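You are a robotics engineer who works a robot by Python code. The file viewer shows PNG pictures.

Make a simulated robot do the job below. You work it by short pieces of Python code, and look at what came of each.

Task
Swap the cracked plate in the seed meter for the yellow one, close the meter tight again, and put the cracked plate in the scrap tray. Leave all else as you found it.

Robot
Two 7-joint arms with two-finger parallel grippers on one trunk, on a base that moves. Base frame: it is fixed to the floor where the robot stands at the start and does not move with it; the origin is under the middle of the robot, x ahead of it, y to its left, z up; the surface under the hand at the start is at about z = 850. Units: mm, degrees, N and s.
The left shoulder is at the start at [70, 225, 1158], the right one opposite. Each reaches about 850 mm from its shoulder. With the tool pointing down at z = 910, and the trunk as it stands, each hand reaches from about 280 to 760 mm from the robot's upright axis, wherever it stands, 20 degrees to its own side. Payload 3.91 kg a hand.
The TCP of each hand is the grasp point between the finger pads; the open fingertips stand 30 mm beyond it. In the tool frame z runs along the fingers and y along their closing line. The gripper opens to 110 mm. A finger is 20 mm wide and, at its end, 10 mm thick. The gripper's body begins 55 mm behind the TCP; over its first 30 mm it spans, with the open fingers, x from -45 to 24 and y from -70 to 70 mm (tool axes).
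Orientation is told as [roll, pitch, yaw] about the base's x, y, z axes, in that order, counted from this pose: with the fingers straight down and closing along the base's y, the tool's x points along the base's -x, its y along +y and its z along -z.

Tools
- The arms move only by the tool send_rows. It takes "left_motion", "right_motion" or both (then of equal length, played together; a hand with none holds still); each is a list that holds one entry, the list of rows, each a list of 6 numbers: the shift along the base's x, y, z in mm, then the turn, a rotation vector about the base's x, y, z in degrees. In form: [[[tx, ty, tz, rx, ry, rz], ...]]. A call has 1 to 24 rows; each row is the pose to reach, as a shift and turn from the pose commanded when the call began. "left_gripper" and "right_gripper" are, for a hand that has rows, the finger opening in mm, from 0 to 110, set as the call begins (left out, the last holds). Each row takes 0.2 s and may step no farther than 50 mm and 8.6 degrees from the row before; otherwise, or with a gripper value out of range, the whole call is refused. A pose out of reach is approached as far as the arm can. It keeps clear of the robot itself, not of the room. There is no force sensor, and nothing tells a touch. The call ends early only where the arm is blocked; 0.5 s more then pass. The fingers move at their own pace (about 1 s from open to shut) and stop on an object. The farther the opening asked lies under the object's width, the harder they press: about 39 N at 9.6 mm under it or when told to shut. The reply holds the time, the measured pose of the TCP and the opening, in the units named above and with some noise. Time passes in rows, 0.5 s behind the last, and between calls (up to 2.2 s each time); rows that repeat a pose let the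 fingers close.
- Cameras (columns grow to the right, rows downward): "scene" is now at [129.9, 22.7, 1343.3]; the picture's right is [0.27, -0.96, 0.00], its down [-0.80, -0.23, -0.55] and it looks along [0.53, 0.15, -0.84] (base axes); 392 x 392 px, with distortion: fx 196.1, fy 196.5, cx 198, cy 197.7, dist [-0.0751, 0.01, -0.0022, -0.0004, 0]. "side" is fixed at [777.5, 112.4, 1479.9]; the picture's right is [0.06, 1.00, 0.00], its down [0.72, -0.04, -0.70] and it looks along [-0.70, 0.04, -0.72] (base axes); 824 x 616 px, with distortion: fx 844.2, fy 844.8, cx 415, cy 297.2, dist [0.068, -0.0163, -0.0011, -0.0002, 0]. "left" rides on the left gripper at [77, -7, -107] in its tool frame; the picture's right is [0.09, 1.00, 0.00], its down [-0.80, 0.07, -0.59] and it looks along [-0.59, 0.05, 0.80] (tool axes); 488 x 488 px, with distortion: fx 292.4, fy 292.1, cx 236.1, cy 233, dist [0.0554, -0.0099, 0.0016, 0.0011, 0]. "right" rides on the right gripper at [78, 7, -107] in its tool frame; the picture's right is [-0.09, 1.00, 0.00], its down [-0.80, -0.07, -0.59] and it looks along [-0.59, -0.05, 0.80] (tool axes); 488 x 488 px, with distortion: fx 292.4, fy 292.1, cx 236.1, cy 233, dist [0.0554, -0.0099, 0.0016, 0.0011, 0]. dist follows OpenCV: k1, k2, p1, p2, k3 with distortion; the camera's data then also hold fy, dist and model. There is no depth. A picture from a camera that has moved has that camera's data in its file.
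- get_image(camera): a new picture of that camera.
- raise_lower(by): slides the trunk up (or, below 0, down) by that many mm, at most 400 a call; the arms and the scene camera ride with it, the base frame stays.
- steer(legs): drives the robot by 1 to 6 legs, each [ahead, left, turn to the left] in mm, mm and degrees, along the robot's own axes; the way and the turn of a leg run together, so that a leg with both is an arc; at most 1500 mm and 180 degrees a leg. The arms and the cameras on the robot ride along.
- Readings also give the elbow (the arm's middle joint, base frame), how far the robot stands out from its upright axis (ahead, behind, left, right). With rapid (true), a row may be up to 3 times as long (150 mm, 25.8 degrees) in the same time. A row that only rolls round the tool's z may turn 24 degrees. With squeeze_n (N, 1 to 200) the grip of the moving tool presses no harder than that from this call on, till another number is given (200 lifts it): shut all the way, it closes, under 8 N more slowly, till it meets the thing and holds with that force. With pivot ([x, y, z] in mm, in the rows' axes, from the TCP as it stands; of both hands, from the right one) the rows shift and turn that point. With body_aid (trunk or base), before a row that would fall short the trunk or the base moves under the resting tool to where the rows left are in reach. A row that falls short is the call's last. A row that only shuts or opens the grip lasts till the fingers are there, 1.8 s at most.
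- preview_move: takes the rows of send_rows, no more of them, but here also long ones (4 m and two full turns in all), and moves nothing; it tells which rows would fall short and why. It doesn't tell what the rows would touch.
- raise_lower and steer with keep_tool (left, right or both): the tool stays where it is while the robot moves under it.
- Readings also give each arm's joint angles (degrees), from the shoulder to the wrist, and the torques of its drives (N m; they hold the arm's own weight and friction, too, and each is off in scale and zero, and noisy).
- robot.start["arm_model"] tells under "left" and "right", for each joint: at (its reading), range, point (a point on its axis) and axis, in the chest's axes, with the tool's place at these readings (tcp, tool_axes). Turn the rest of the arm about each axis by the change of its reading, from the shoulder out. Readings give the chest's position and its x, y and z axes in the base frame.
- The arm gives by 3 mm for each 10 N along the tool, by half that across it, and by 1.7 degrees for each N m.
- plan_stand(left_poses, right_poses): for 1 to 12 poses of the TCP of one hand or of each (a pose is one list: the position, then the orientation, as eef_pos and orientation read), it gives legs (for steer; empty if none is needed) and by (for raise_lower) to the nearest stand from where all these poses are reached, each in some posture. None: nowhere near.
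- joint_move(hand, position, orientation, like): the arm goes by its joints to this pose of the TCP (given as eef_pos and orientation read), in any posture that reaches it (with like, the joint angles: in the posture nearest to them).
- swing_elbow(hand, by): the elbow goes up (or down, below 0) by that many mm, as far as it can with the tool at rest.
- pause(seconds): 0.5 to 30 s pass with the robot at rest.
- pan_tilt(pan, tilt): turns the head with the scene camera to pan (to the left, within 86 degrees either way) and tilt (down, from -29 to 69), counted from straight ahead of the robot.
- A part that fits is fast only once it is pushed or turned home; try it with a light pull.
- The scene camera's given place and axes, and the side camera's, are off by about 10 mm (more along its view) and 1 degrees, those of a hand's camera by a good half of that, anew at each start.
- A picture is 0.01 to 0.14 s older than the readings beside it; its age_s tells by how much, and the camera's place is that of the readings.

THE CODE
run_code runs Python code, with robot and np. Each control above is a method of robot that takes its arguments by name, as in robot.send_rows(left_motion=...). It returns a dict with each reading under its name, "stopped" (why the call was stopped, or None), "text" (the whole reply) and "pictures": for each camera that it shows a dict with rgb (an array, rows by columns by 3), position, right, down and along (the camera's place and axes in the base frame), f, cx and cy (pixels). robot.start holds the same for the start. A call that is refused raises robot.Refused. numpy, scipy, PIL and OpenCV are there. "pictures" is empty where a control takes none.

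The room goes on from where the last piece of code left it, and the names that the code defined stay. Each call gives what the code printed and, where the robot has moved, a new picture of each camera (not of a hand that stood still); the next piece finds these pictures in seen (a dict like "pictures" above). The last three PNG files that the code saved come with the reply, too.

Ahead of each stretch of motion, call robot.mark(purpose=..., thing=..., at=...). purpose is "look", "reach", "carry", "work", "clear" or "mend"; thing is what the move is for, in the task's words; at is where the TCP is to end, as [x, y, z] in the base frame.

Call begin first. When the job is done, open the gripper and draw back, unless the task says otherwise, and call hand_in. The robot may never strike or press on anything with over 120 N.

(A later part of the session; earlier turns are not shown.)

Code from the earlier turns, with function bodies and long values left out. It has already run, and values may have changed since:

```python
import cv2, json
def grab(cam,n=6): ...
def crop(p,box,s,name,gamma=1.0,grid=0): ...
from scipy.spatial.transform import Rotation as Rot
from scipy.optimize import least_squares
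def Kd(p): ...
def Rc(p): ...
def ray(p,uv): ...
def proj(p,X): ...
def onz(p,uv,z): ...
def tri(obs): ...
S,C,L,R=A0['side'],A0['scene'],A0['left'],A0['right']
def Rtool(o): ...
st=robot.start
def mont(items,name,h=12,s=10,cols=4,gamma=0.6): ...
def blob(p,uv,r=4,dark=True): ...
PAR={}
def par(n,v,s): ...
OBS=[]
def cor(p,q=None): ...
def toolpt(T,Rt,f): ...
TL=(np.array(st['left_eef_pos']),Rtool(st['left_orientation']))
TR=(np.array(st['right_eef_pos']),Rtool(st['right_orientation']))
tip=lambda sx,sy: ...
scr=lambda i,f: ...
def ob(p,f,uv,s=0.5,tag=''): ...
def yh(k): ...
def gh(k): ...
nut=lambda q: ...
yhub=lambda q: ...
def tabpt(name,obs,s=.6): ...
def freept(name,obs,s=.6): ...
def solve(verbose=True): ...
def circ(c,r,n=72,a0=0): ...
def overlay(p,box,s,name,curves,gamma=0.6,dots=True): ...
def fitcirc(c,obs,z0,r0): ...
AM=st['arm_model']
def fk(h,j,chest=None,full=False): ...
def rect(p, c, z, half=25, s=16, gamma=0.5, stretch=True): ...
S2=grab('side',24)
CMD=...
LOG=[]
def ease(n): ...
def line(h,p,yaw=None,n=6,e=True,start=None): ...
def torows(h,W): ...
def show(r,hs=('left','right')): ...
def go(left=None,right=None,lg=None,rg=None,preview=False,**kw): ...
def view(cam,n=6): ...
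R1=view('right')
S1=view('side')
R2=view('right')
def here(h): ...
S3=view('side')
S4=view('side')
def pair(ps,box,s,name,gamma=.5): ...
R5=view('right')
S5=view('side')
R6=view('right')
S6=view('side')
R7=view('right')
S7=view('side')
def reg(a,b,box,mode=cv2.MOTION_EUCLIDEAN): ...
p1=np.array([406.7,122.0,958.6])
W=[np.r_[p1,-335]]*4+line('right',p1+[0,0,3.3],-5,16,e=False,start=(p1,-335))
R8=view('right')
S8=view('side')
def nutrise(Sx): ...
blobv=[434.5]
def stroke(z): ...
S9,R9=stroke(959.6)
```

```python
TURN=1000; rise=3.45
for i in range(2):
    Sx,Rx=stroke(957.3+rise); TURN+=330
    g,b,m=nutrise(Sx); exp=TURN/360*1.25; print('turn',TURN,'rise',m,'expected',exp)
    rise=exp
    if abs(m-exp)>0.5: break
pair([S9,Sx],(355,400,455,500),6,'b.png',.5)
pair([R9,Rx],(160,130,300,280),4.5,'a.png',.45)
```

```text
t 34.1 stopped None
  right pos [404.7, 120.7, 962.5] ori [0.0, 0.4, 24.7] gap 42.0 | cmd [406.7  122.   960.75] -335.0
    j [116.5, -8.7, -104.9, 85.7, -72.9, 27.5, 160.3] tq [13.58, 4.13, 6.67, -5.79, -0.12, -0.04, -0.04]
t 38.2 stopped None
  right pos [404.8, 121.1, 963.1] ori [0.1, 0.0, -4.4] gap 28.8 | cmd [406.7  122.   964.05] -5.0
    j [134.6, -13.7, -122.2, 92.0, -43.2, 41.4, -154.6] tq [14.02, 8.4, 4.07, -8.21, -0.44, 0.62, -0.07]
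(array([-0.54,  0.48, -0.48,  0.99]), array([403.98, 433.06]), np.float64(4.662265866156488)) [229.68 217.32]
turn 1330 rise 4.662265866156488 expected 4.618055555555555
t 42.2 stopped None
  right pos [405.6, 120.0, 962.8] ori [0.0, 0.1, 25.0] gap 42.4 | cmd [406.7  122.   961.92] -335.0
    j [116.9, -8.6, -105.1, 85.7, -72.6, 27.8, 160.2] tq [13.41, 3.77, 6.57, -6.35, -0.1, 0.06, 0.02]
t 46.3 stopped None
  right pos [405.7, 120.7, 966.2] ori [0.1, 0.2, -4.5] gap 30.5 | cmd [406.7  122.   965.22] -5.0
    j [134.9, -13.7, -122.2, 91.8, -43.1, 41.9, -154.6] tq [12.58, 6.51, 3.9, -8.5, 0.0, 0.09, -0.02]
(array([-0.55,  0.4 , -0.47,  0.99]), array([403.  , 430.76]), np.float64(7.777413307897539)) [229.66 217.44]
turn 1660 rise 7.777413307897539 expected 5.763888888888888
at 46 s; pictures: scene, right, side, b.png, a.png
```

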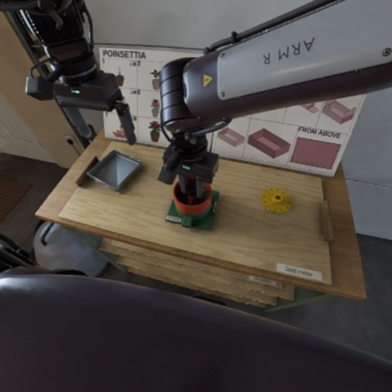

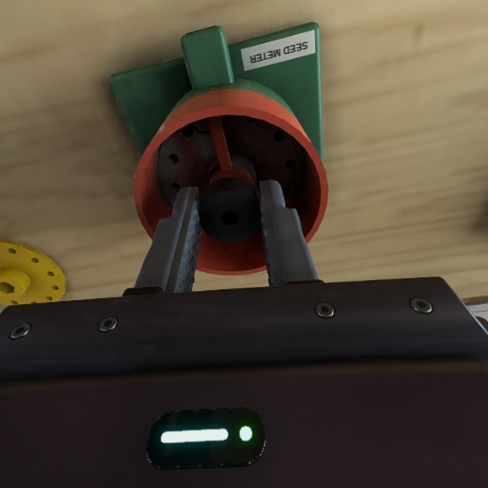

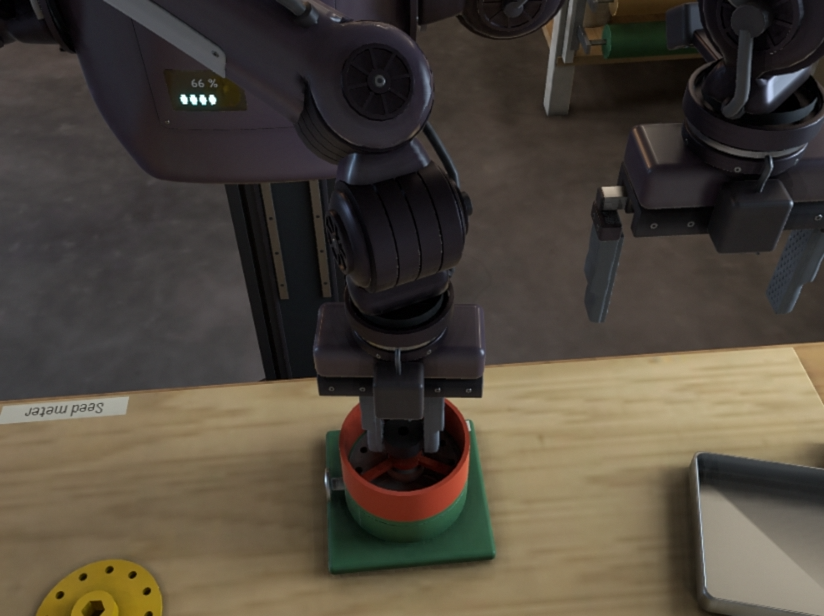

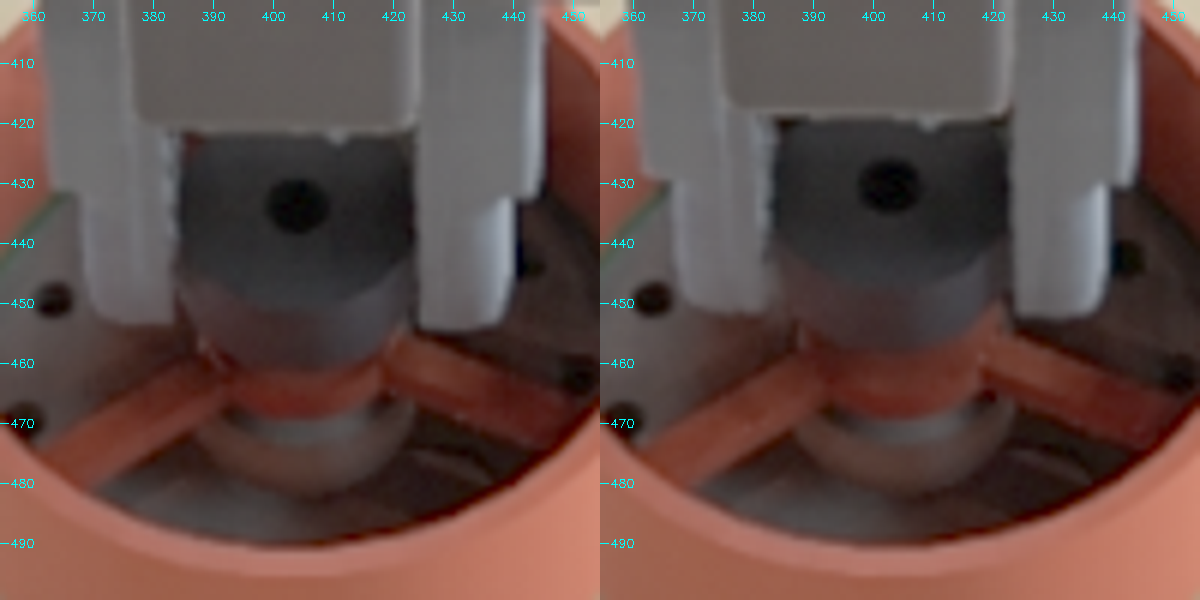

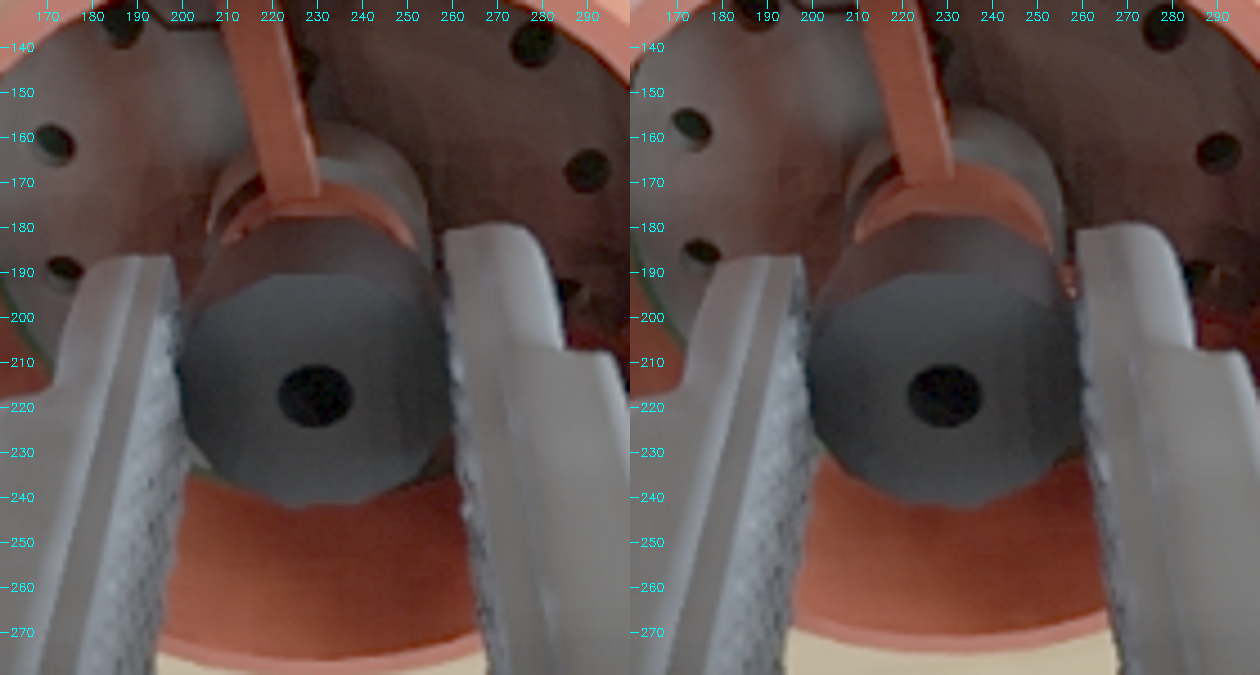

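```python
NUTFREE=dict(cmd=CMD['right']['p'].copy(),S=Sx,R=Rx)
q={k:v[0] for k,v in PAR.items()}
print('tray rim',onz(cor(L),[(286,103),(392,139),(248,201),(335,226)],885), onz(cor(S),[(697,453),(706,596)],885))
print(tri([(cor(L),(286,103)),(cor(S),(697,453))]),tri([(cor(L),(248,201)),(cor(S),(706,596))]))
def bez(P,n,yaw0,yaw1,e=True):
    P=np.array(P,float); from math import comb
    k=len(P)-1; u=np.linspace(0,1,400)
    B=sum(comb(k,i)*(u**i*(1-u)**(k-i))[:,None]*P[i] for i in range(k+1))
    s=np.r_[0,np.cumsum(np.linalg.norm(np.diff(B,axis=0),axis=1))]; s/=s[-1]
    t=ease(n) if e else np.arange(1,n+1)/n
    return [np.r_[[np.interp(x,s,B[:,j]) for j in range(3)],yaw0+(yaw1-yaw0)*x] for x in t]
pr=CMD['right']['p'].copy()
WR=line('right',pr+[0,0,25],None,3,e=False)
WR+=bez([WR[-1][:3],WR[-1][:3]+[0,0,70],[370,0,1060],[335,-300,1060]],14,-5,-5)
WL=here('left')*7+line('left',[406.8,121.6,1000],0,10)
print(np.abs(np.diff(np.array(WR),axis=0)).max(0))
go(left=WL,right=WR,preview=True)
```

```text
tray rim [[393.36 360.71 885.  ]
 [421.52 481.99 885.  ]
 [510.64 334.5  885.  ]
 [540.09 454.3  885.  ]] [[397.34 362.6  885.  ]
 [517.19 332.6  885.  ]]
(array([394.64, 362.8 , 881.1 ]), [array([1.2, 0.6]), array([-1.8, -0.1])]) (array([514.34, 335.07, 878.6 ]), [array([-0.1, -0. ]), array([0.1, 0. ])])
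[ 7.4  41.22 18.68  0.  ]
right hand would fall short: row 12, 13, 14, 15, 16, 17 (row 12: joint 1, 7 at its end (1 is at the shoulder); short by 15.0 mm and 0.0 degrees; another posture of the arm reaches the last pose; with body_aid the robot looks for a place from which the rows are in reach)
at 46 s; pictures: scene, side
```

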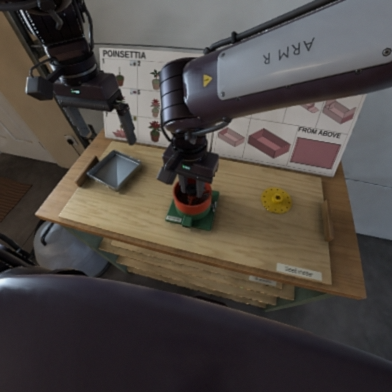

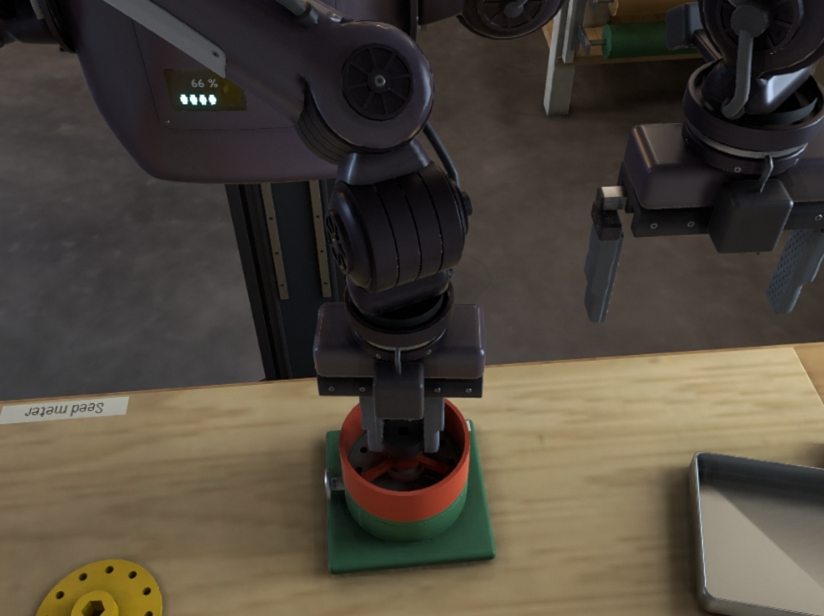

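```python
WR=line('right',pr+[0,0,25],None,3,e=False)
WR+=bez([WR[-1][:3],WR[-1][:3]+[0,0,60],[385,0,1040],[345,-310,1040]],14,-5,-75)
print(np.abs(np.diff(np.array(WR),axis=0)).max(0))
go(left=WL,right=WR,preview=True)
```

```text
[ 5.9  41.4  18.22  6.39]
right hand would fall short: row 17 (row 17: joint 1, 3, 5 at its end (1 is at the shoulder); short by 20.0 mm and 3.0 degrees; another posture of the arm reaches the last pose; with body_aid the robot looks for a place from which the rows are in reach)
at 46 s; pictures: scene, side
```

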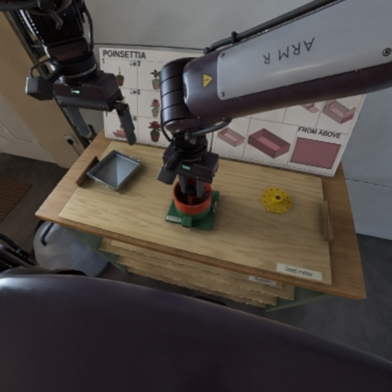

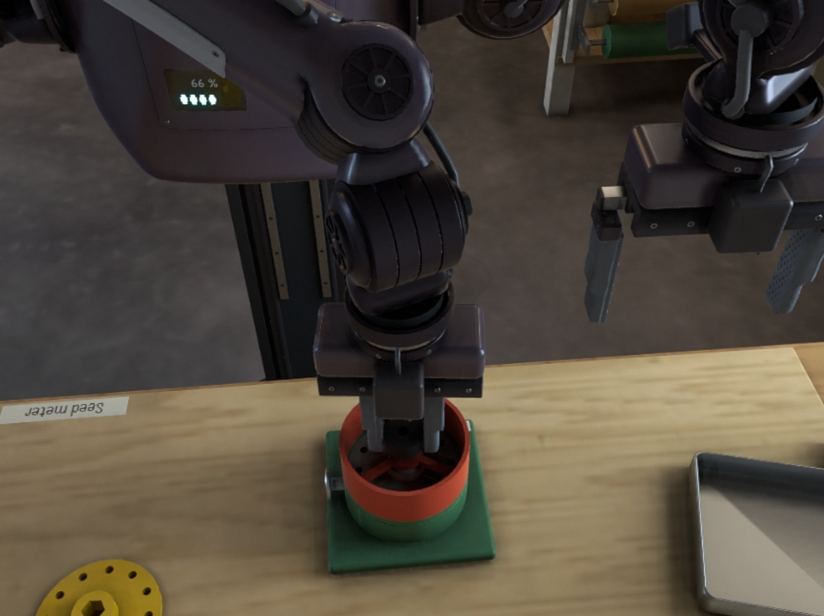

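```python
for tgt,yw in (([420,-340,1040],-75),([400,-330,1020],-80),([450,-350,1040],-70)):
    WR=line('right',pr+[0,0,25],None,3,e=False)
    WR+=bez([WR[-1][:3],WR[-1][:3]+[0,0,55],[410,0,tgt[2]],tgt],15,-5,yw)
    WL=here('left')*7+line('left',[406.8,121.6,1000],0,11)
    print(tgt,np.abs(np.diff(np.array(WR),axis=0)).max(0))
    go(left=WL,right=WR,preview=True)
    ext=[np.r_[406.8,121.6,930,0],np.r_[406.8,121.6,1000,0],np.r_[467,408,950,0],np.r_[420,100,1000,-20],np.r_[494,-111,950,-3],np.r_[494,-111,895,-3]]
    go(left=WL+ext,right=WR,preview=True)
```

```text
[420, -340, 1040] [ 1.19 41.21 17.48  5.99]
every row is in reach
left hand would fall short: row 22, 23, 24 (row 22: joint 2, 5 at its end (1 is at the shoulder); short by 9.0 mm and 1.0 degrees; no clear posture reaches the last pose from here; it does with the base 0.0 mm ahead and -100.0 to the left and the trunk moved by -150.0; it does with the tool turned by [-2.0, -30.0, 0.0] degrees about the base axes; with body_aid the robot looks for a place from which the rows are in reach)
[400, -330, 1020] [ 0.87 40.09 16.85  6.42]
every row is in reach
left hand would fall short: row 22, 23, 24 (row 22: joint 2, 5 at its end (1 is at the shoulder); short by 9.0 mm and 1.0 degrees; no clear posture reaches the last pose from here; it does with the base 0.0 mm ahead and -100.0 to the left and the trunk moved by -150.0; it does with the tool turned by [-2.0, -30.0, 0.0] degrees about the base axes; with body_aid the robot looks for a place from which the rows are in reach)
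[450, -350, 1040] [ 4.13 42.04 17.84  5.56]
every row is in reach
left hand would fall short: row 22, 23, 24 (row 22: joint 2, 5 at its end (1 is at the shoulder); short by 9.0 mm and 1.0 degrees; no clear posture reaches the last pose from here; it does with the base 0.0 mm ahead and -100.0 to the left and the trunk moved by -150.0; it does with the tool turned by [-2.0, -30.0, 0.0] degrees about the base axes; with body_aid the robot looks for a place from which the rows are in reach)
at 46 s; pictures: scene, side
```

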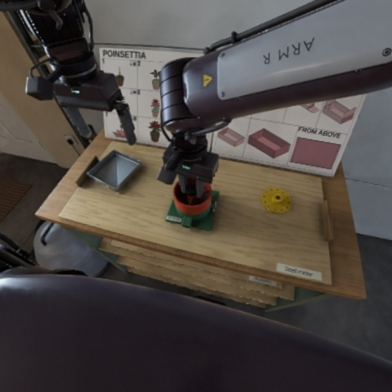

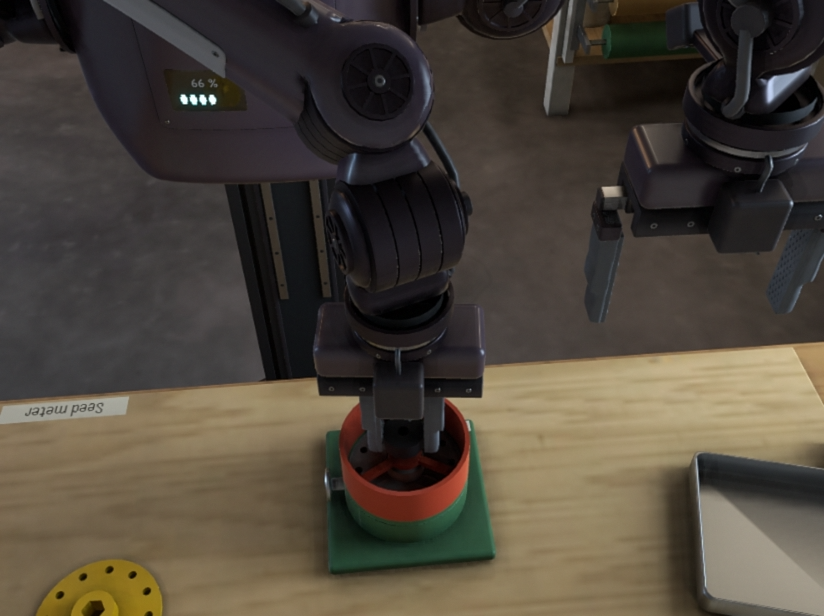

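```python
def ik(h,p,yaw,j0,w=1e-3):
    rg=np.array(AM[h]['range']); Rt=Rtool([0,0,yaw])
    def f(j):
        T,Rr=fk(h,j); return np.r_[T-p,200*Rot.from_matrix(Rr@Rt.T).as_rotvec(),w*(j-j0)]
    s=least_squares(f,np.clip(j0,rg[:,0]+.1,rg[:,1]-.1),bounds=(rg[:,0],rg[:,1]))
    return s.x,np.linalg.norm(s.fun[:6])
rs=np.random.RandomState(0); rg=np.array(AM['left']['range'])
for tgt in ([494,-111,895],[406.8,122,935]):
    sols=[]
    for i in range(40):
        j,e=ik('left',np.array(tgt),-30,rs.uniform(rg[:,0],rg[:,1]))
        if e<.5: sols.append(np.r_[j,fk('left',j,full=True)[2][3]])
    sols=np.array(sols); print(tgt); print(np.round(sols[np.argsort(sols[:,0])]))
j=np.array(st['left_joint angles'])
for y in range(300,-121,-40):
    j,e=ik('left',np.array([np.interp(y,[-111,122],[494,407]),y,950]),0,j,0.02); print(y,np.round(j),round(e,1))
```

```text
[494, -111, 895]
[[  96.  -13. -100.   57.  -84.   11.  130.  359.  141. 1184.]
 [  96.  -13. -100.   57.  -84.   11.  130.  359.  141. 1184.]
 [  96.  -13. -100.   57.  -84.   11.  130.  359.  141. 1184.]
 [ 103.  -14. -110.   61.  -75.   22.  135.  353.  137. 1215.]
 [ 117.  -18. -131.   70.  -49.   40.  154.  327.  117. 1273.]]
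[406.8, 122, 935]
[[ -57.  147.   61.  119.  -68.   19.  143.  296.  374. 1291.]
 [ -57.  147.   61.  119.  -68.   19.  143.  296.  374. 1291.]
 [ -57.  147.   61.  119.  -68.   19.  143.  296.  374. 1291.]
 [ 106.   37. -100.  117.  -84.   11.  139.  312.  392. 1224.]
 [ 112.   36. -107.  118.  -79.   14.  140.  308.  388. 1247.]
 [ 117.   35. -113.  118.  -74.   16.  141.  303.  382. 1269.]
 [ 131.   29. -129.  120.  -58.   22.  145.  285.  356. 1325.]]
300 [-29. 129.  24. 122. -62.  23. 146.] 0.0
260 [-33. 134.  30. 123. -60.  24. 153.] 0.0
220 [-36. 139.  36. 124. -58.  24. 161.] 0.0
180 [-40. 145.  41. 123. -56.  25. 168.] 0.0
140 [-48. 147.  53. 121. -63.  23. 172.] 0.0
100 [-66. 147.  73. 115. -78.  17. 171.] 3.6
60 [-66. 147.  73. 114. -72.  16. 172.] 29.4
20 [-66. 147.  73. 114. -66.  15. 172.] 55.8
-20 [-66. 147.  72. 113. -60.  15. 172.] 83.0
-60 [-66. 147.  71. 113. -54.  13. 172.] 111.1
-100 [-66. 147.  70. 112. -48.  12. 172.] 140.2
at 46 s; pictures: none, as the robot has not moved
```

```python
def Q(): return {k:v[0] for k,v in PAR.items()}
for k in list(PAR):
    if k[0]=='v' and k[1:].isdigit(): PAR[k][2]=np.array([.6]*3+[.1]*3)
for p,n in ((R,'v0r'),(L,'v0l')): p['vid']=n; par(n,[0]*6,[.6]*3+[.1]*3)
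# own-gripper features do not depend on the view's pose error
Rfix=dict(R);Lfix=dict(L); del Rfix['vid'],Lfix['vid']
for i,o in enumerate(OBS):
    if o[4] in('Rtip','Rscr'): OBS[i]=(Rfix,)+o[1:]
    if o[4] in('Ltip','Lscr'): OBS[i]=(Lfix,)+o[1:]
    if o[4] in('Stip','Sscr','S1scr'): OBS[i]=o[:3]+(1.0,o[4])
q=Q(); it=[]
for p in (R2,R5):
    for f in [lambda q:q['m1'],lambda q:q['m2']]+[gh(k) for k in (3,4,8,9)]: it.append((p,proj(cor(p),f(q))))
for k in (0,1,2,11): it.append((R5,proj(cor(R5),yh(k)(q))))
mont(it,'a.png',h=10,s=11); print([np.round(i[1],1).tolist() for i in it])
```

```text
[[347.2, 74.1], [340.0, 96.0], [287.1, 189.4], [287.0, 159.9], [175.3, 143.6], [166.0, 172.8], [318.0, 31.5], [318.8, 56.4], [291.8, 170.1], [280.2, 141.6], [171.0, 163.5], [173.2, 192.4], [-19.4, 254.1], [4.8, 255.8], [28.5, 265.2], [-36.1, 260.8]]
at 46 s; pictures: a.png
```

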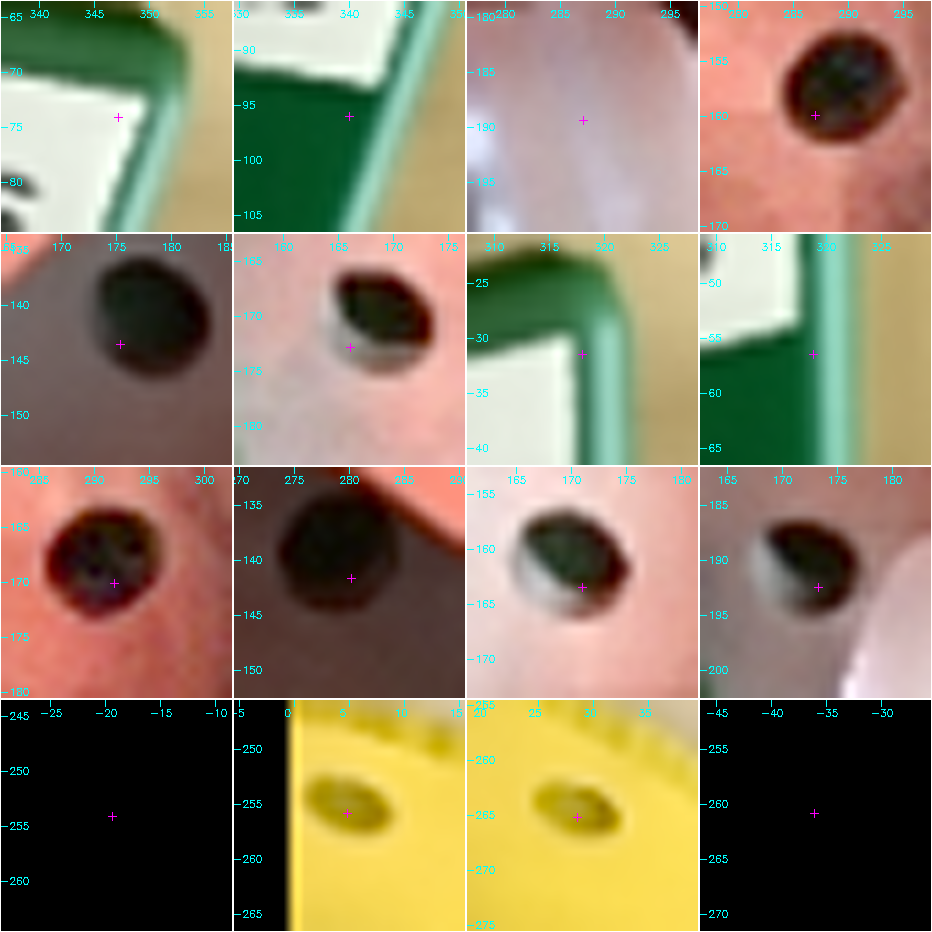

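```python
M1=lambda q:q['m1']; M2=lambda q:q['m2']
for f,uv in [(M1,(349.7,72.1)),(M2,(342.8,93.7)),(gh(4),(289.5,157.4)),(gh(8),(178.2,141.2)),(gh(9),(168.4,170.5)),(nut,blob(R2,(229.5,215),11))]: ob(R2,f,uv,.5,'R2')
for f,uv in [(M1,(317,29.6)),(M2,(317.7,53.8)),(gh(3),(290.7,168.2)),(gh(4),(279,139.3)),(gh(8),(170,161.4)),(gh(9),(172,190.7)),(yh(1),(5,255.1)),(yh(2),(28.4,264.6)),(lambda q:nut(q)+[0,0,1.18],(229.63,216.16))]: ob(R5,f,uv,.5,'R5')
for k in list(PAR):
    if k[0]=='v' and k[1].isdigit(): PAR[k][2]=np.array([.7]*3+[.12]*3)
q=solve(['gry','yel','tab','nutz','yhubz','m1','cam_right','cam_side','cam_left','v1','v0r','v0l',R2['vid'],R5['vid'],'tip'])
```

```text
cost 21.86265930787932 358
cam_side [-1.33  5.08 -1.57  0.19 -0.24  0.33] +- [1.28 2.11 0.79 0.2  0.12 0.05]
cam_left [ 0.63 -3.79  0.95 -0.11  0.15  0.58] +- [0.25 0.66 0.76 0.2  0.13 0.1 ]
cam_right [ 3.4  -0.71 -1.38  0.15  0.15  0.35] +- [0.2  0.65 0.75 0.19 0.1  0.08]
tip [ 9.58 29.94 55.74] +- [0.16 0.68 0.2 ]
yel [ 493.94 -110.74  862.27  178.05   36.92] +- [0.63 0.63 1.16 0.21 0.11]
gry [406.02 122.2  903.     1.41] +- [0.43 0.3  0.96 0.17]
tab [859.34] +- [1.47]
nutz [942.92] +- [0.9]
yhubz [874.63] +- [1.34]
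m1 [342.88 181.59 871.01] +- [0.54 0.41 1.3 ]
v1 [-0.68  0.52 -0.57  0.03  0.05  0.01] +- [0.52 0.44 0.53 0.1  0.11 0.1 ]
v2 [ 0.42 -0.92  0.37 -0.04 -0.03 -0.02] +- [0.49 0.44 0.49 0.11 0.11 0.1 ]
v5 [ 0.3   0.62  0.19  0.02 -0.02 -0.03] +- [0.47 0.39 0.46 0.09 0.11 0.09]
v0r [-0.1   0.18  0.33  0.   -0.    0.09] +- [0.57 0.6  0.53 0.09 0.1  0.09]
v0l [-0.21  0.04 -0.03 -0.    0.02 -0.03] +- [0.62 0.61 0.63 0.1  0.11 0.11]
[]
at 46 s; pictures: none, as the robot has not moved
```

```python
NUTSPOT=np.array([390,-110,889.0])
WR=line('right',pr+[0,0,22],None,3,e=False)
WR+=bez([WR[-1][:3],[406,115,1025],[390,-110,1035],NUTSPOT+[0,0,18]],12,-5,-40)
WR+=line('right',NUTSPOT,-40,3,e=False,start=(WR[-1][:3],-40))
WL=here('left')*7+line('left',[406.4,121.8,1000],-30,11)
print(np.abs(np.diff(np.array(WR),axis=0)).max(0),np.abs(np.diff(np.array(WL),axis=0)).max(0))
t=robot.preview_move(left_motion=[torows('left',WL+[np.r_[406.4,121.8,932,-30]])],right_motion=[torows('right',WR+[np.r_[494,-111,893,-40]])])['text']; print(t)
if 'every row' in t:
    robot.mark(purpose='carry',thing='black nut of the seed meter (set aside); left hand to the red cover',at=NUTSPOT.tolist())
    r=go(left=WL,right=WR)
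```

```text
[ 2.2  30.79 20.8   3.72] [ 0.09 21.88 11.73  3.51]
every row is in reach
t 50.4 stopped None
  left pos [405.2, 119.2, 1001.0] ori [0.0, 0.0, -29.9] gap 109.9 | cmd [ 406.4  121.8 1000. ] -30.0
    j [-47.7, 146.6, 63.1, 119.2, -71.4, 29.1, 142.3] tq [12.47, 1.1, 6.47, -4.28, 0.03, 0.14, -0.08]
  right pos [388.2, -112.6, 894.0] ori [0.1, -0.1, -39.9] gap 30.5 | cmd [ 390. -110.  889.] -40.0
    j [126.1, 26.4, -130.3, 122.7, -54.7, 15.4, -140.4] tq [10.81, -0.96, 4.67, -5.8, 0.27, -0.57, -0.04]
at 50 s; pictures: scene, right, left, side
```

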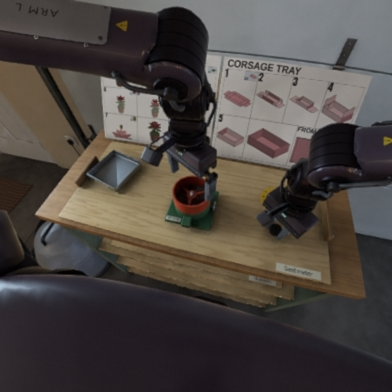

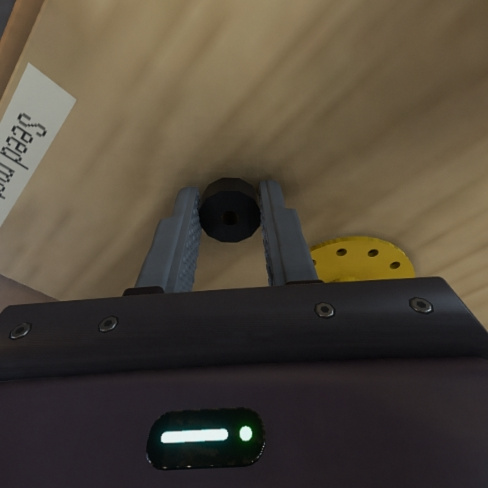

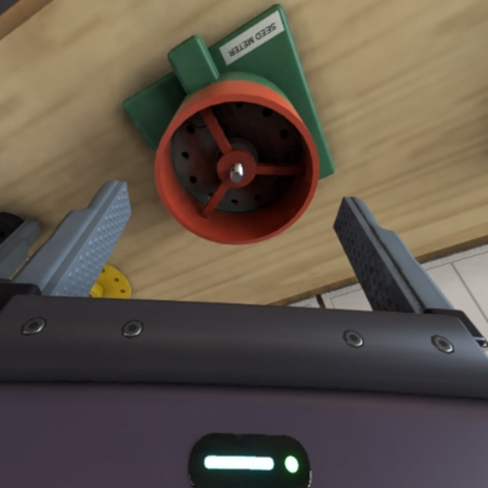

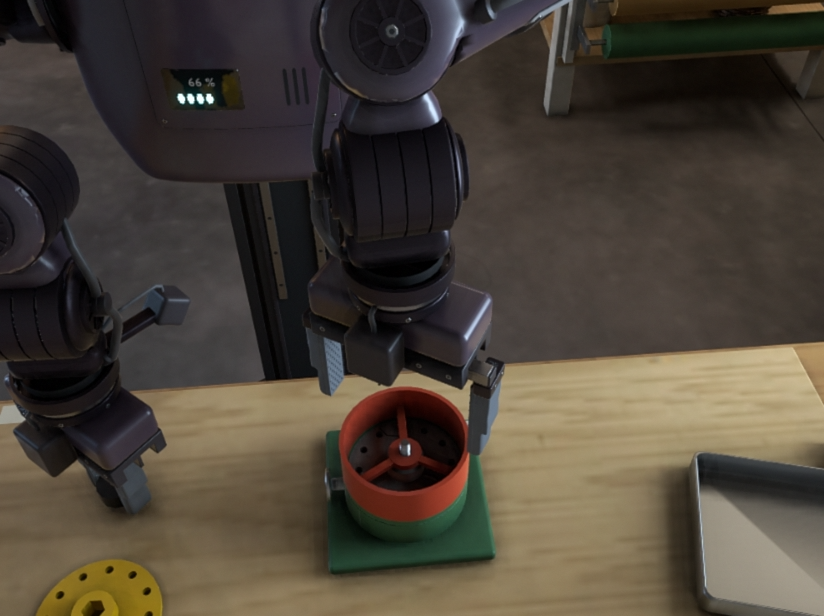

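```python
R10=view('right'); L1=view('left'); S10=view('side')
q=Q(); it=[]
for n in ('l2','l3'): it.append((R10,proj(cor(R10),np.r_[q[n],q['tab']])))
for k in (0,1,2,3,10,11): it.append((R10,proj(cor(R10),yh(k)(q))))
TR10=(np.array(r['right_eef_pos']),Rtool(r['right_orientation'])); TL1=(np.array(r['left_eef_pos']),Rtool(r['left_orientation']))
for T in (TR10,TL1):
    for i in range(4): it.append((S10,proj(cor(S10),toolpt(*T,scr(i,-1))(q))))
mont(it,'a.png',h=10,s=11); print([np.round(i[1],1).tolist() for i in it])
pair([S10],(0,400,200,560),5,'b.png',.5)
c=q['gry'][:2]
overlay(L1,(115,0,345,255),4,'c.png',[circ([*c,941.2],50),circ([*c,929],12),circ([*c,905.8],50),np.array([gh(k)(q) for k in range(12)])],0.5)
print(reg(S2,S10,(320,495,505,580)))
```

```text
[[27.4, 62.9], [77.4, 100.7], [311.3, 263.7], [341.2, 252.8], [372.6, 253.6], [394.4, 265.8], [288.5, 300.9], [292.4, 281.8], [23.9, 414.0], [41.4, 427.3], [85.6, 461.0], [104.6, 475.5], [319.4, 328.4], [346.7, 338.8], [416.0, 365.0], [445.6, 376.2]]
[-0.65  0.38 -0.37  0.99]
at 50 s; pictures: a.png, b.png, c.png
```

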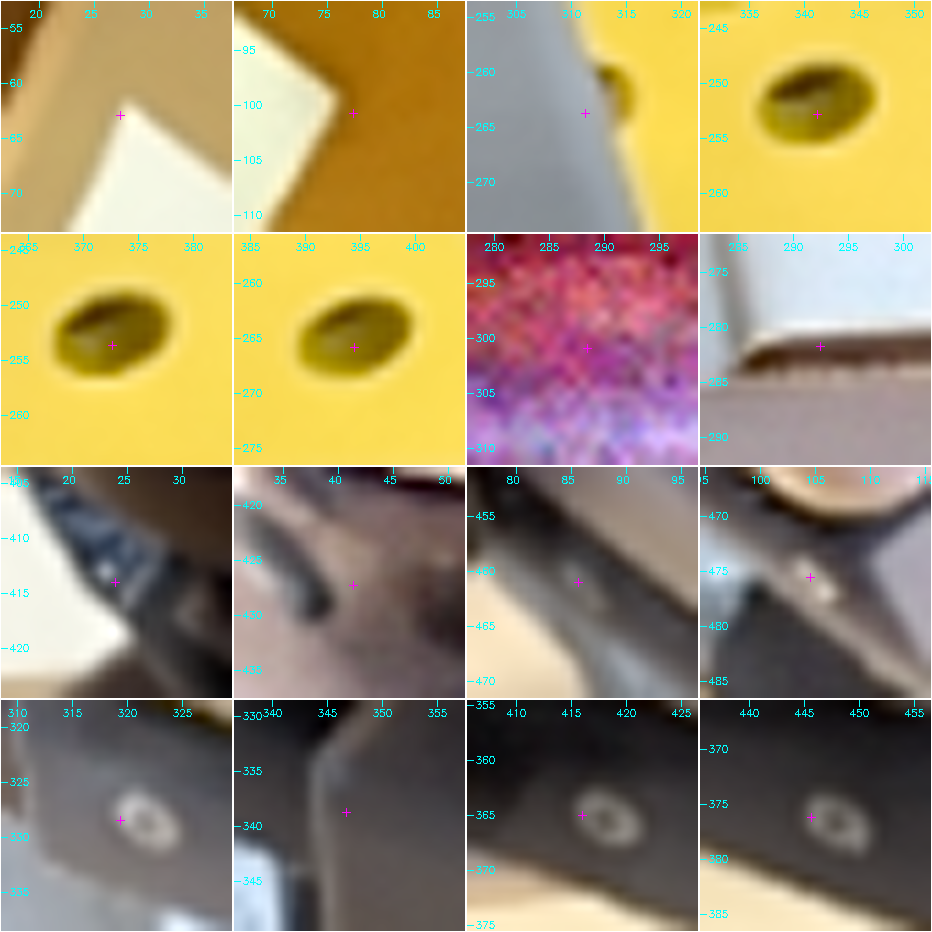

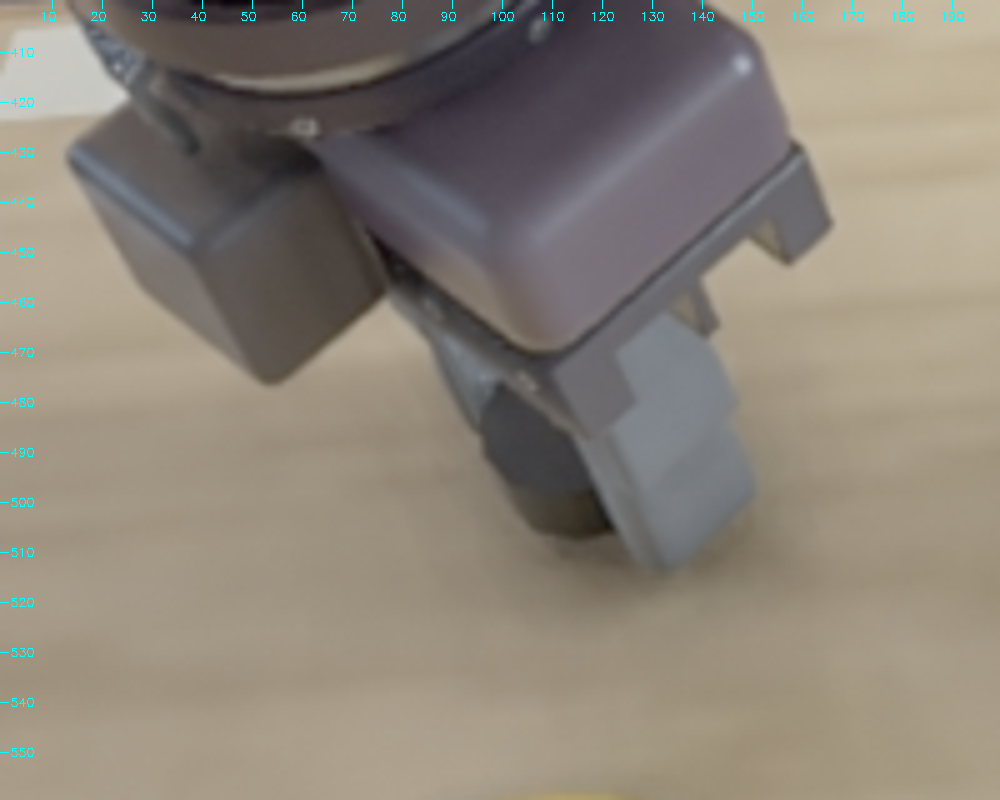

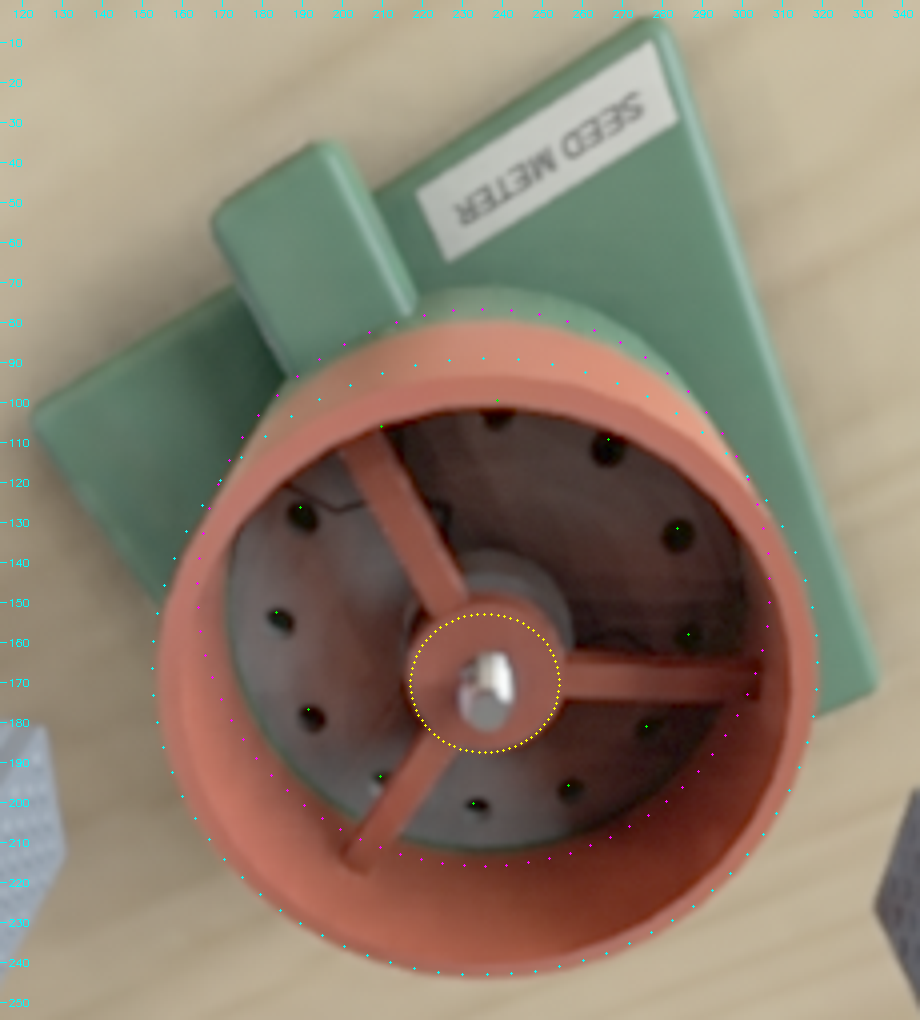

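```python
print(r['pictures']['right']['position'],R10['position'],r['pictures']['left']['position'],L1['position'])
print(r['text'])
ob(R10,lambda q:np.r_[q['l2'],q['tab']],(27.8,61.4),.5,'R10'); ob(R10,lambda q:np.r_[q['l3'],q['tab']],(76.4,99.3),.5,'R10')
for k,uv in ((1,(341,251.8)),(2,(372.5,252.6)),(3,(394.3,264.9))): ob(R10,yh(k),uv,.4,'R10')
q=solve(['gry','yel','tab','nutz','yhubz',R10['vid']])
# gravity fit
def Jac(h,j):
    T,Rt,P,A=fk(h,j,full=True); return np.c_[np.cross(A,T-P)/1000,A],P,A,T
def greg(h,j):
    J,P,A,T=Jac(h,j); g=np.array([0,0,9.81]); cols=[]
    for pt,n in ((P[3],3),(P[4],4),(P[5],5),(P[5]+(T-P[5])*.5,7)):
        v=np.cross(A,pt-P)/1000@g; v[n:]=0; cols.append(v)
    return np.array(cols).T
free=[st]+[x for x in LOG if x['right_finger_gap']>40]+[LOG[-2]]
Ag=np.vstack([greg('right',x['right_joint angles']) for x in free]); bg=np.concatenate([x['right_joint torques'] for x in free])
mg=np.linalg.lstsq(Ag,bg,rcond=None)[0]; print(mg,(Ag@mg-bg).reshape(-1,7).std(0))
def wrench(x,h='right'):
    j=x[h+'_joint angles']; d=np.array(x[h+'_joint torques'])-greg(h,j)@mg; J=Jac(h,j)[0][:,:3]
    w=1/np.array([.5,.5,.4,.4,.15,.1,.05]); return np.linalg.lstsq(J*w[:,None],d*w,rcond=None)[0],d
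for x in LOG: print(x['time'],*wrench(x))
```

```text
Traceback (most recent call last):
  File "code34", line 2, in <module>
    print(r['pictures']['right']['position'],R10['position'],r['pictures']['left']['position'],L1['position'])
          ~~~~~~~~~~~~~^^^^^^^^^
KeyError: 'right'
at 50 s; pictures: none, as the robot has not moved
```

```python
print(seen['right']['position'],R10['position'],TR10[0]+TR10[1]@[78,7,-107])
print(r['text'])
ob(R10,lambda q:np.r_[q['l2'],q['tab']],(27.8,61.4),.5,'R10'); ob(R10,lambda q:np.r_[q['l3'],q['tab']],(76.4,99.3),.5,'R10')
for k,uv in ((1,(341,251.8)),(2,(372.5,252.6)),(3,(394.3,264.9))): ob(R10,yh(k),uv,.4,'R10')
q=solve(['gry','yel','tab','nutz','yhubz',R10['vid']])
def Jac(h,j):
    T,Rt,P,A=fk(h,j,full=True); return np.c_[np.cross(A,T-P)/1000,A],P,A,T
def greg(h,j):
    J,P,A,T=Jac(h,j); g=np.array([0,0,9.81]); cols=[]
    for pt,n in ((P[3],3),(P[4],4),(P[5],5),(P[5]+(T-P[5])*.5,7)):
        v=np.cross(A,pt-P)/1000@g; v[n:]=0; cols.append(v)
    return np.array(cols).T
free=[st]+[x for x in LOG if x['right_finger_gap']>40]+[LOG[-2]]
Ag=np.vstack([greg('right',x['right_joint angles']) for x in free]); bg=np.concatenate([x['right_joint torques'] for x in free])
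mg=np.linalg.lstsq(Ag,bg,rcond=None)[0]; print(mg,(Ag@mg-bg).reshape(-1,7).std(0))
def wrench(x,h='right'):
    j=x[h+'_joint angles']; d=np.array(x[h+'_joint torques'])-greg(h,j)@mg; J=Jac(h,j)[0][:,:3]
    w=1/np.array([.5,.5,.4,.4,.15,.1,.05]); return np.linalg.lstsq(J*w[:,None],d*w,rcond=None)[0],d
for x in LOG: print(x['time'],*wrench(x))
```

```text
[331.8 -57.8 999.3] [331.8 -57.8 999.3] [ 332.59  -57.22 1000.88]
time: 50.4
left_eef_pos: [405.2, 119.2, 1001.0]
left_orientation: [0.0, 0.0, -29.9]
left_finger_gap: 109.9
left_joint angles: [-47.7, 146.6, 63.1, 119.2, -71.4, 29.1, 142.3]
left_joint torques: [12.47, 1.1, 6.47, -4.28, 0.03, 0.14, -0.08]
left_elbow: [269.1, 376.2, 1326.4]
right_eef_pos: [388.2, -112.6, 894.0]
right_orientation: [0.1, -0.1, -39.9]
right_finger_gap: 30.5
right_joint angles: [126.1, 26.4, -130.3, 122.7, -54.7, 15.4, -140.4]
right_joint torques: [10.81, -0.96, 4.67, -5.8, 0.27, -0.57, -0.04]
right_elbow: [299.6, -346.0, 1310.8]
left joints allow a turn about the tool's z of: [310.0, -30.0]
right joints allow a turn about the tool's z of: [320.0, -40.0]
trunk travel left (down, up): [-653.0, 287.0]
robot x, y, heading: [-0.3, 1.3, -0.0]
stands out: [454.0, 265.0, 449.0, 420.0]
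chest position: [2.8, 0.0, 1157.2]
chest axes: [[1.0, -0.0001, -0.0026], [0.0001, 1.0, 0.0], [0.0026, 0.0, 1.0]]
head pan, tilt: [15.7, 56.5]
cost 22.66637909992911 380
yel [ 493.63 -110.67  861.89  178.03   36.92] +- [0.41 0.39 0.87 0.19 0.1 ]
gry [405.89 122.3  902.89   1.38] +- [0.35 0.26 0.87 0.17]
tab [859.] +- [1.13]
nutz [942.86] +- [0.86]
yhubz [874.26] +- [1.13]
v12 [ 0.03 -0.07  0.05 -0.02 -0.01 -0.01] +- [0.24 0.23 0.24 0.07 0.07 0.06]
[]
[  1.15  -4.11  85.92 -79.01] [0.64 0.62 0.48 0.41 0.14 0.05 0.03]
5.4 [ 1.11 -0.43  1.66] [ 0.58 -0.01 -0.13 -1.57 -0.19 -0.14  0.06]
6.6 [ 1.31  0.65 -0.2 ] [ 0.28 -0.75 -0.64 -1.98  0.1  -0.12 -0.04]
7.5 [ 1.49 -0.5  -2.6 ] [-0.15 -1.08 -1.08 -0.25 -0.27 -0.31  0.15]
8.7 [3.14 0.39 0.59] [ 1.29 -0.46 -0.89 -2.32 -0.05 -0.51 -0.19]
12.7 [1.76 0.67 1.74] [ 0.74 -0.26  0.03 -1.98 -0.13 -0.3   0.03]
13.3 [ 1.66  0.36 14.17] [ 4.44  3.35  1.6  -5.02 -0.05 -0.23 -0.  ]
17.4 [0.66 0.86 0.18] [ 0.69 -0.85 -0.54 -1.46  0.22 -0.01 -0.04]
21.8 [-1.44 -1.15  5.74] [ 1.24  1.35  0.74 -0.97 -0.08  0.37 -0.07]
25.9 [ 1.21 -0.02  0.46] [ 0.05 -0.13 -0.23 -1.61 -0.09 -0.15 -0.01]
30.0 [ 1.07 -0.93  2.53] [-0.11  1.2  -0.58 -1.87 -0.24 -0.01 -0.08]
34.1 [ 0.7  -0.26  0.13] [ 0.07 -0.48 -0.43 -1.32 -0.14 -0.05 -0.04]
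38.2 [-1.01 -2.22  3.51] [ 0.76  0.77 -0.31 -0.5  -0.3   0.39 -0.07]
42.2 [ 1.06  0.39 -0.04] [ 0.   -0.84 -0.4  -1.91 -0.02 -0.1   0.02]
46.3 [ 0.35  1.04 -2.01] [-0.82 -1.15 -0.39 -0.69  0.19 -0.04 -0.02]
50.4 [ 5.57  0.9  -8.76] [-0.96 -1.99 -1.83 -2.77  0.26 -0.9  -0.04]
at 50 s; pictures: none, as the robot has not moved
```

```python
MP={'left':np.array([77.,-7,-107]),'right':np.array([78.,7,-107])}
MR={'left':TL[1].T@Rc(L),'right':TR[1].T@Rc(R)}
def at_pose(p,T,Rt):
    o={k:v for k,v in p.items() if k!='vid'}; h=p['cam']
    o['position']=np.array(T)+Rt@MP[h]; o['right'],o['down'],o['along']=(Rt@MR[h]).T; return o
def at_cmd(p,pos=None,yaw=None):
    h=p['cam']; return at_pose(p,CMD[h]['p'] if pos is None else pos,Rtool([0,0,CMD[h]['yaw'] if yaw is None else yaw]))
Rfix2=at_pose(R,*TR); Lfix2=at_pose(L,*TL)
for i,o in enumerate(OBS):
    if o[4] in('Rtip','Rscr'): OBS[i]=(Rfix2,)+o[1:]
    if o[4] in('Ltip','Lscr'): OBS[i]=(Lfix2,)+o[1:]
PAR[R10['vid']][2]=np.array([.7]*3+[.12]*3); PAR[L1['vid']][2]=np.array([.7]*3+[.12]*3)
# meter after its small shift
par('g2',[406.3,121.8,1.0],[2,2,3])
def mv(f):
    def g(q):
        X=f(q)-np.r_[q['gry'][:2],0]
        return Rot.from_euler('z',q['g2'][2]-q['gry'][3],degrees=True).apply(X)+np.r_[q['g2'][:2],0]
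    return g
q=Q(); it=[(L1,proj(cor(L1),mv(f)(q))) for f in [M1,M2]+[gh(k) for k in (0,1,3,4,7,8,9,11)]]
it+=[(S10,proj(cor(S10),mv(f)(q))) for f in [M1,M2]+[gh(k) for k in (-5,-4,4,5)]]
mont(it,'a.png',h=10,s=11); print([np.round(i[1],1).tolist() for i in it])
```

```text
[[278.5, 8.1], [285.0, 28.4], [256.0, 196.5], [275.6, 181.8], [283.6, 132.7], [266.5, 110.4], [189.4, 126.7], [183.3, 152.9], [191.1, 177.2], [232.2, 200.8], [470.1, 421.0], [471.9, 431.5], [380.2, 433.9], [364.3, 448.8], [442.9, 443.3], [424.9, 430.8]]
at 50 s; pictures: a.png
```

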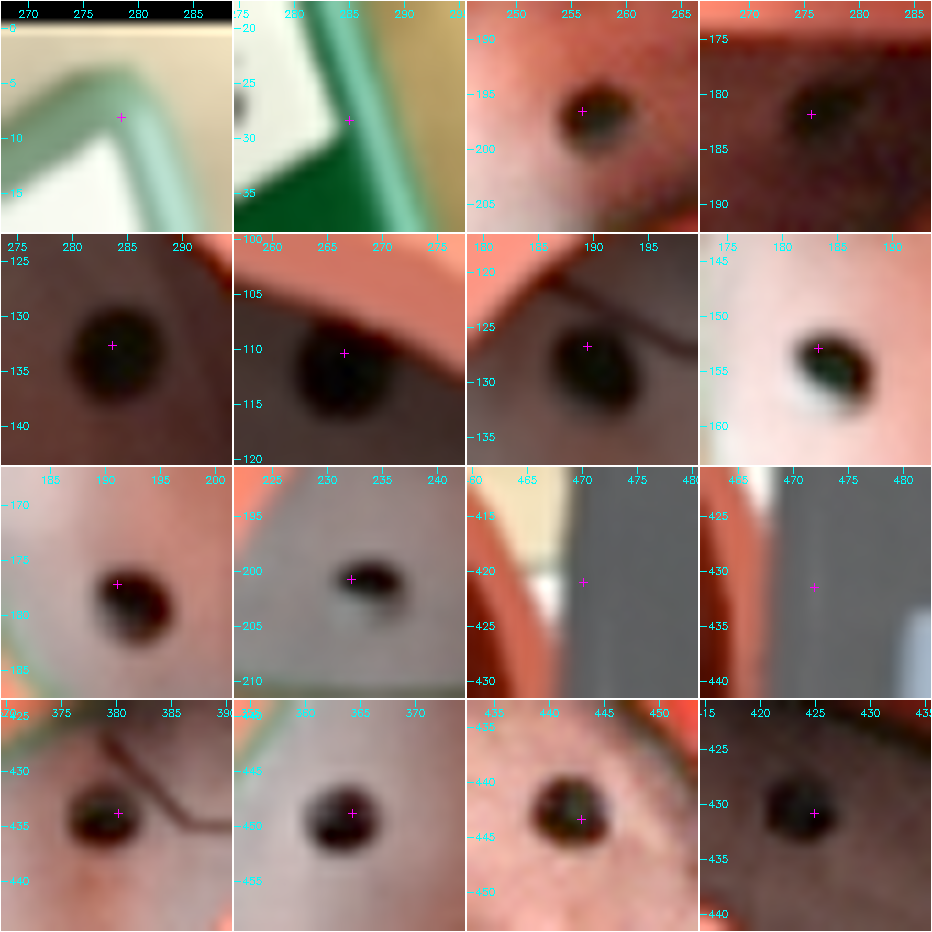

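```python
for f,uv in [(M1,(277.5,9.2)),(M2,(284,30)),(gh(0),(257,197.4)),(gh(3),(284,133.7)),(gh(4),(266.3,112)),(gh(7),(190,129)),(gh(8),(184.3,155)),(gh(9),(192.3,179.3)),(gh(11),(233.6,202))]: ob(L1,mv(f),uv,.5,'L1')
for k,uv in zip((-5,-4,4,5),[(379,434.3),(363.4,449.4),(442,442.7),(423.6,430.6)]): ob(S10,mv(gh(k)),uv,.4,'S10')
def toolof(p,q=None):
    # tool pose of a hand view after its own correction
    q=q or Q(); h=p['cam']; Rt=Rc(p)@MR[h].T; pos=p['position']
    if 'vid' in p:
        e=q[p['vid']]; pos=pos+e[:3]; Rt=Rot.from_rotvec(np.radians(e[3:])).as_matrix()@Rt
    return pos-Rt@MP[h],Rt
def tp(p,f):
    def g(q):
        T,Rt=toolof(p,q); return T+Rt@np.array(f(q))
    return g
for i,uv in ((0,(321.8,328.7)),(2,(418.1,365.4)),(3,(448,376.8))): ob(S10,tp(L1,scr(i,-1)),uv,.4,'S10scr')
k=0
for i,o in enumerate(OBS):
    if o[4]=='S1scr': OBS[i]=(o[0],tp(R1,scr(k,-1)),o[2],.5,o[4]); k+=1
# start-view gripper features in the side camera ride on the start views' poses
sidx=[i for i,o in enumerate(OBS) if o[4]=='Stip']
for i,(p,s) in zip(sidx,[(R,(1,-1)),(R,(-1,-1)),(R,(-1,1)),(L,(-1,-1)),(L,(1,1)),(L,(-1,1))]): o=OBS[i]; OBS[i]=(o[0],tp(p,tip(*s)),o[2],.8,o[4])
sidx=[i for i,o in enumerate(OBS) if o[4]=='Sscr']
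for i,(p,s) in zip(sidx,[(R,0),(R,1),(R,2),(R,3),(L,0),(L,1),(L,3)]): o=OBS[i]; OBS[i]=(o[0],tp(p,scr(s,-1)),o[2],.5,o[4])
q=solve(['gry','g2','yel','tab','nutz','yhubz','cam_left','cam_right','cam_side','tip','screw',L1['vid'],R10['vid'],'v0r','v0l'])
for p in (L,R,R1,R2,R5,R10,L1):
    T,Rt=toolof(p); print(p['cam'],T,Rot.from_matrix(Rt@np.diag([-1.,1,-1])).as_euler('xyz',degrees=True))
```

```text
cost 27.535684217700904 415
cam_side [-1.33  3.54 -1.73  0.05 -0.27  0.25] +- [0.94 1.86 1.39 0.16 0.08 0.07]
cam_left [ 0.48 -4.64 -0.52 -0.2   0.22  0.52] +- [0.21 0.6  0.73 0.17 0.11 0.09]
cam_right [ 2.81  0.16 -1.02  0.2   0.16  0.34] +- [0.18 0.6  0.73 0.16 0.09 0.08]
tip [ 9.62 29.98 55.84] +- [0.15 0.68 0.19]
screw [ 23.02 -64.11  25.22  45.95 -23.73] +- [0.42 0.77 0.09 0.14 0.5 ]
yel [ 494.4  -111.11  862.02  178.1    36.93] +- [0.58 0.6  0.96 0.2  0.11]
gry [406.31 121.94 903.18   1.45] +- [0.41 0.38 0.86 0.16]
tab [858.71] +- [1.17]
nutz [943.17] +- [0.84]
yhubz [874.44] +- [1.2]
v0r [-0.44  0.3   0.44  0.02 -0.01  0.1 ] +- [0.56 0.52 0.51 0.07 0.09 0.08]
v0l [ 0.5  -0.19 -0.38  0.02 -0.04 -0.01] +- [0.54 0.56 0.53 0.09 0.1  0.1 ]
v12 [ 0.53  0.2  -0.04  0.02 -0.04  0.01] +- [0.55 0.54 0.53 0.11 0.11 0.1 ]
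v13 [ 0.3  -1.19 -0.32 -0.03  0.01 -0.03] +- [0.42 0.47 0.44 0.1  0.1  0.11]
g2 [406.75 120.92   1.9 ] +- [0.45 0.41 0.2 ]
[]
left [ 404.86  309.06 1100.77] [ 0.02 -0.04  0.09]
right [ 304.08  -45.67 1130.36] [ 0.02 -0.01 -0.  ]
right [405.83 120.58 992.32] [-0.01  0.16 15.26]
right [406.78 121.99 957.73] [-0.03  0.28 15.27]
right [405.71 121.8  958.76] [ 0.23  0.04 -4.85]
right [ 388.28 -113.06  892.6 ] [  0.13  -0.26 -39.82]
left [ 405.28  120.5  1000.53] [  0.09  -0.03 -29.91]
at 50 s; pictures: none, as the robot has not moved
```

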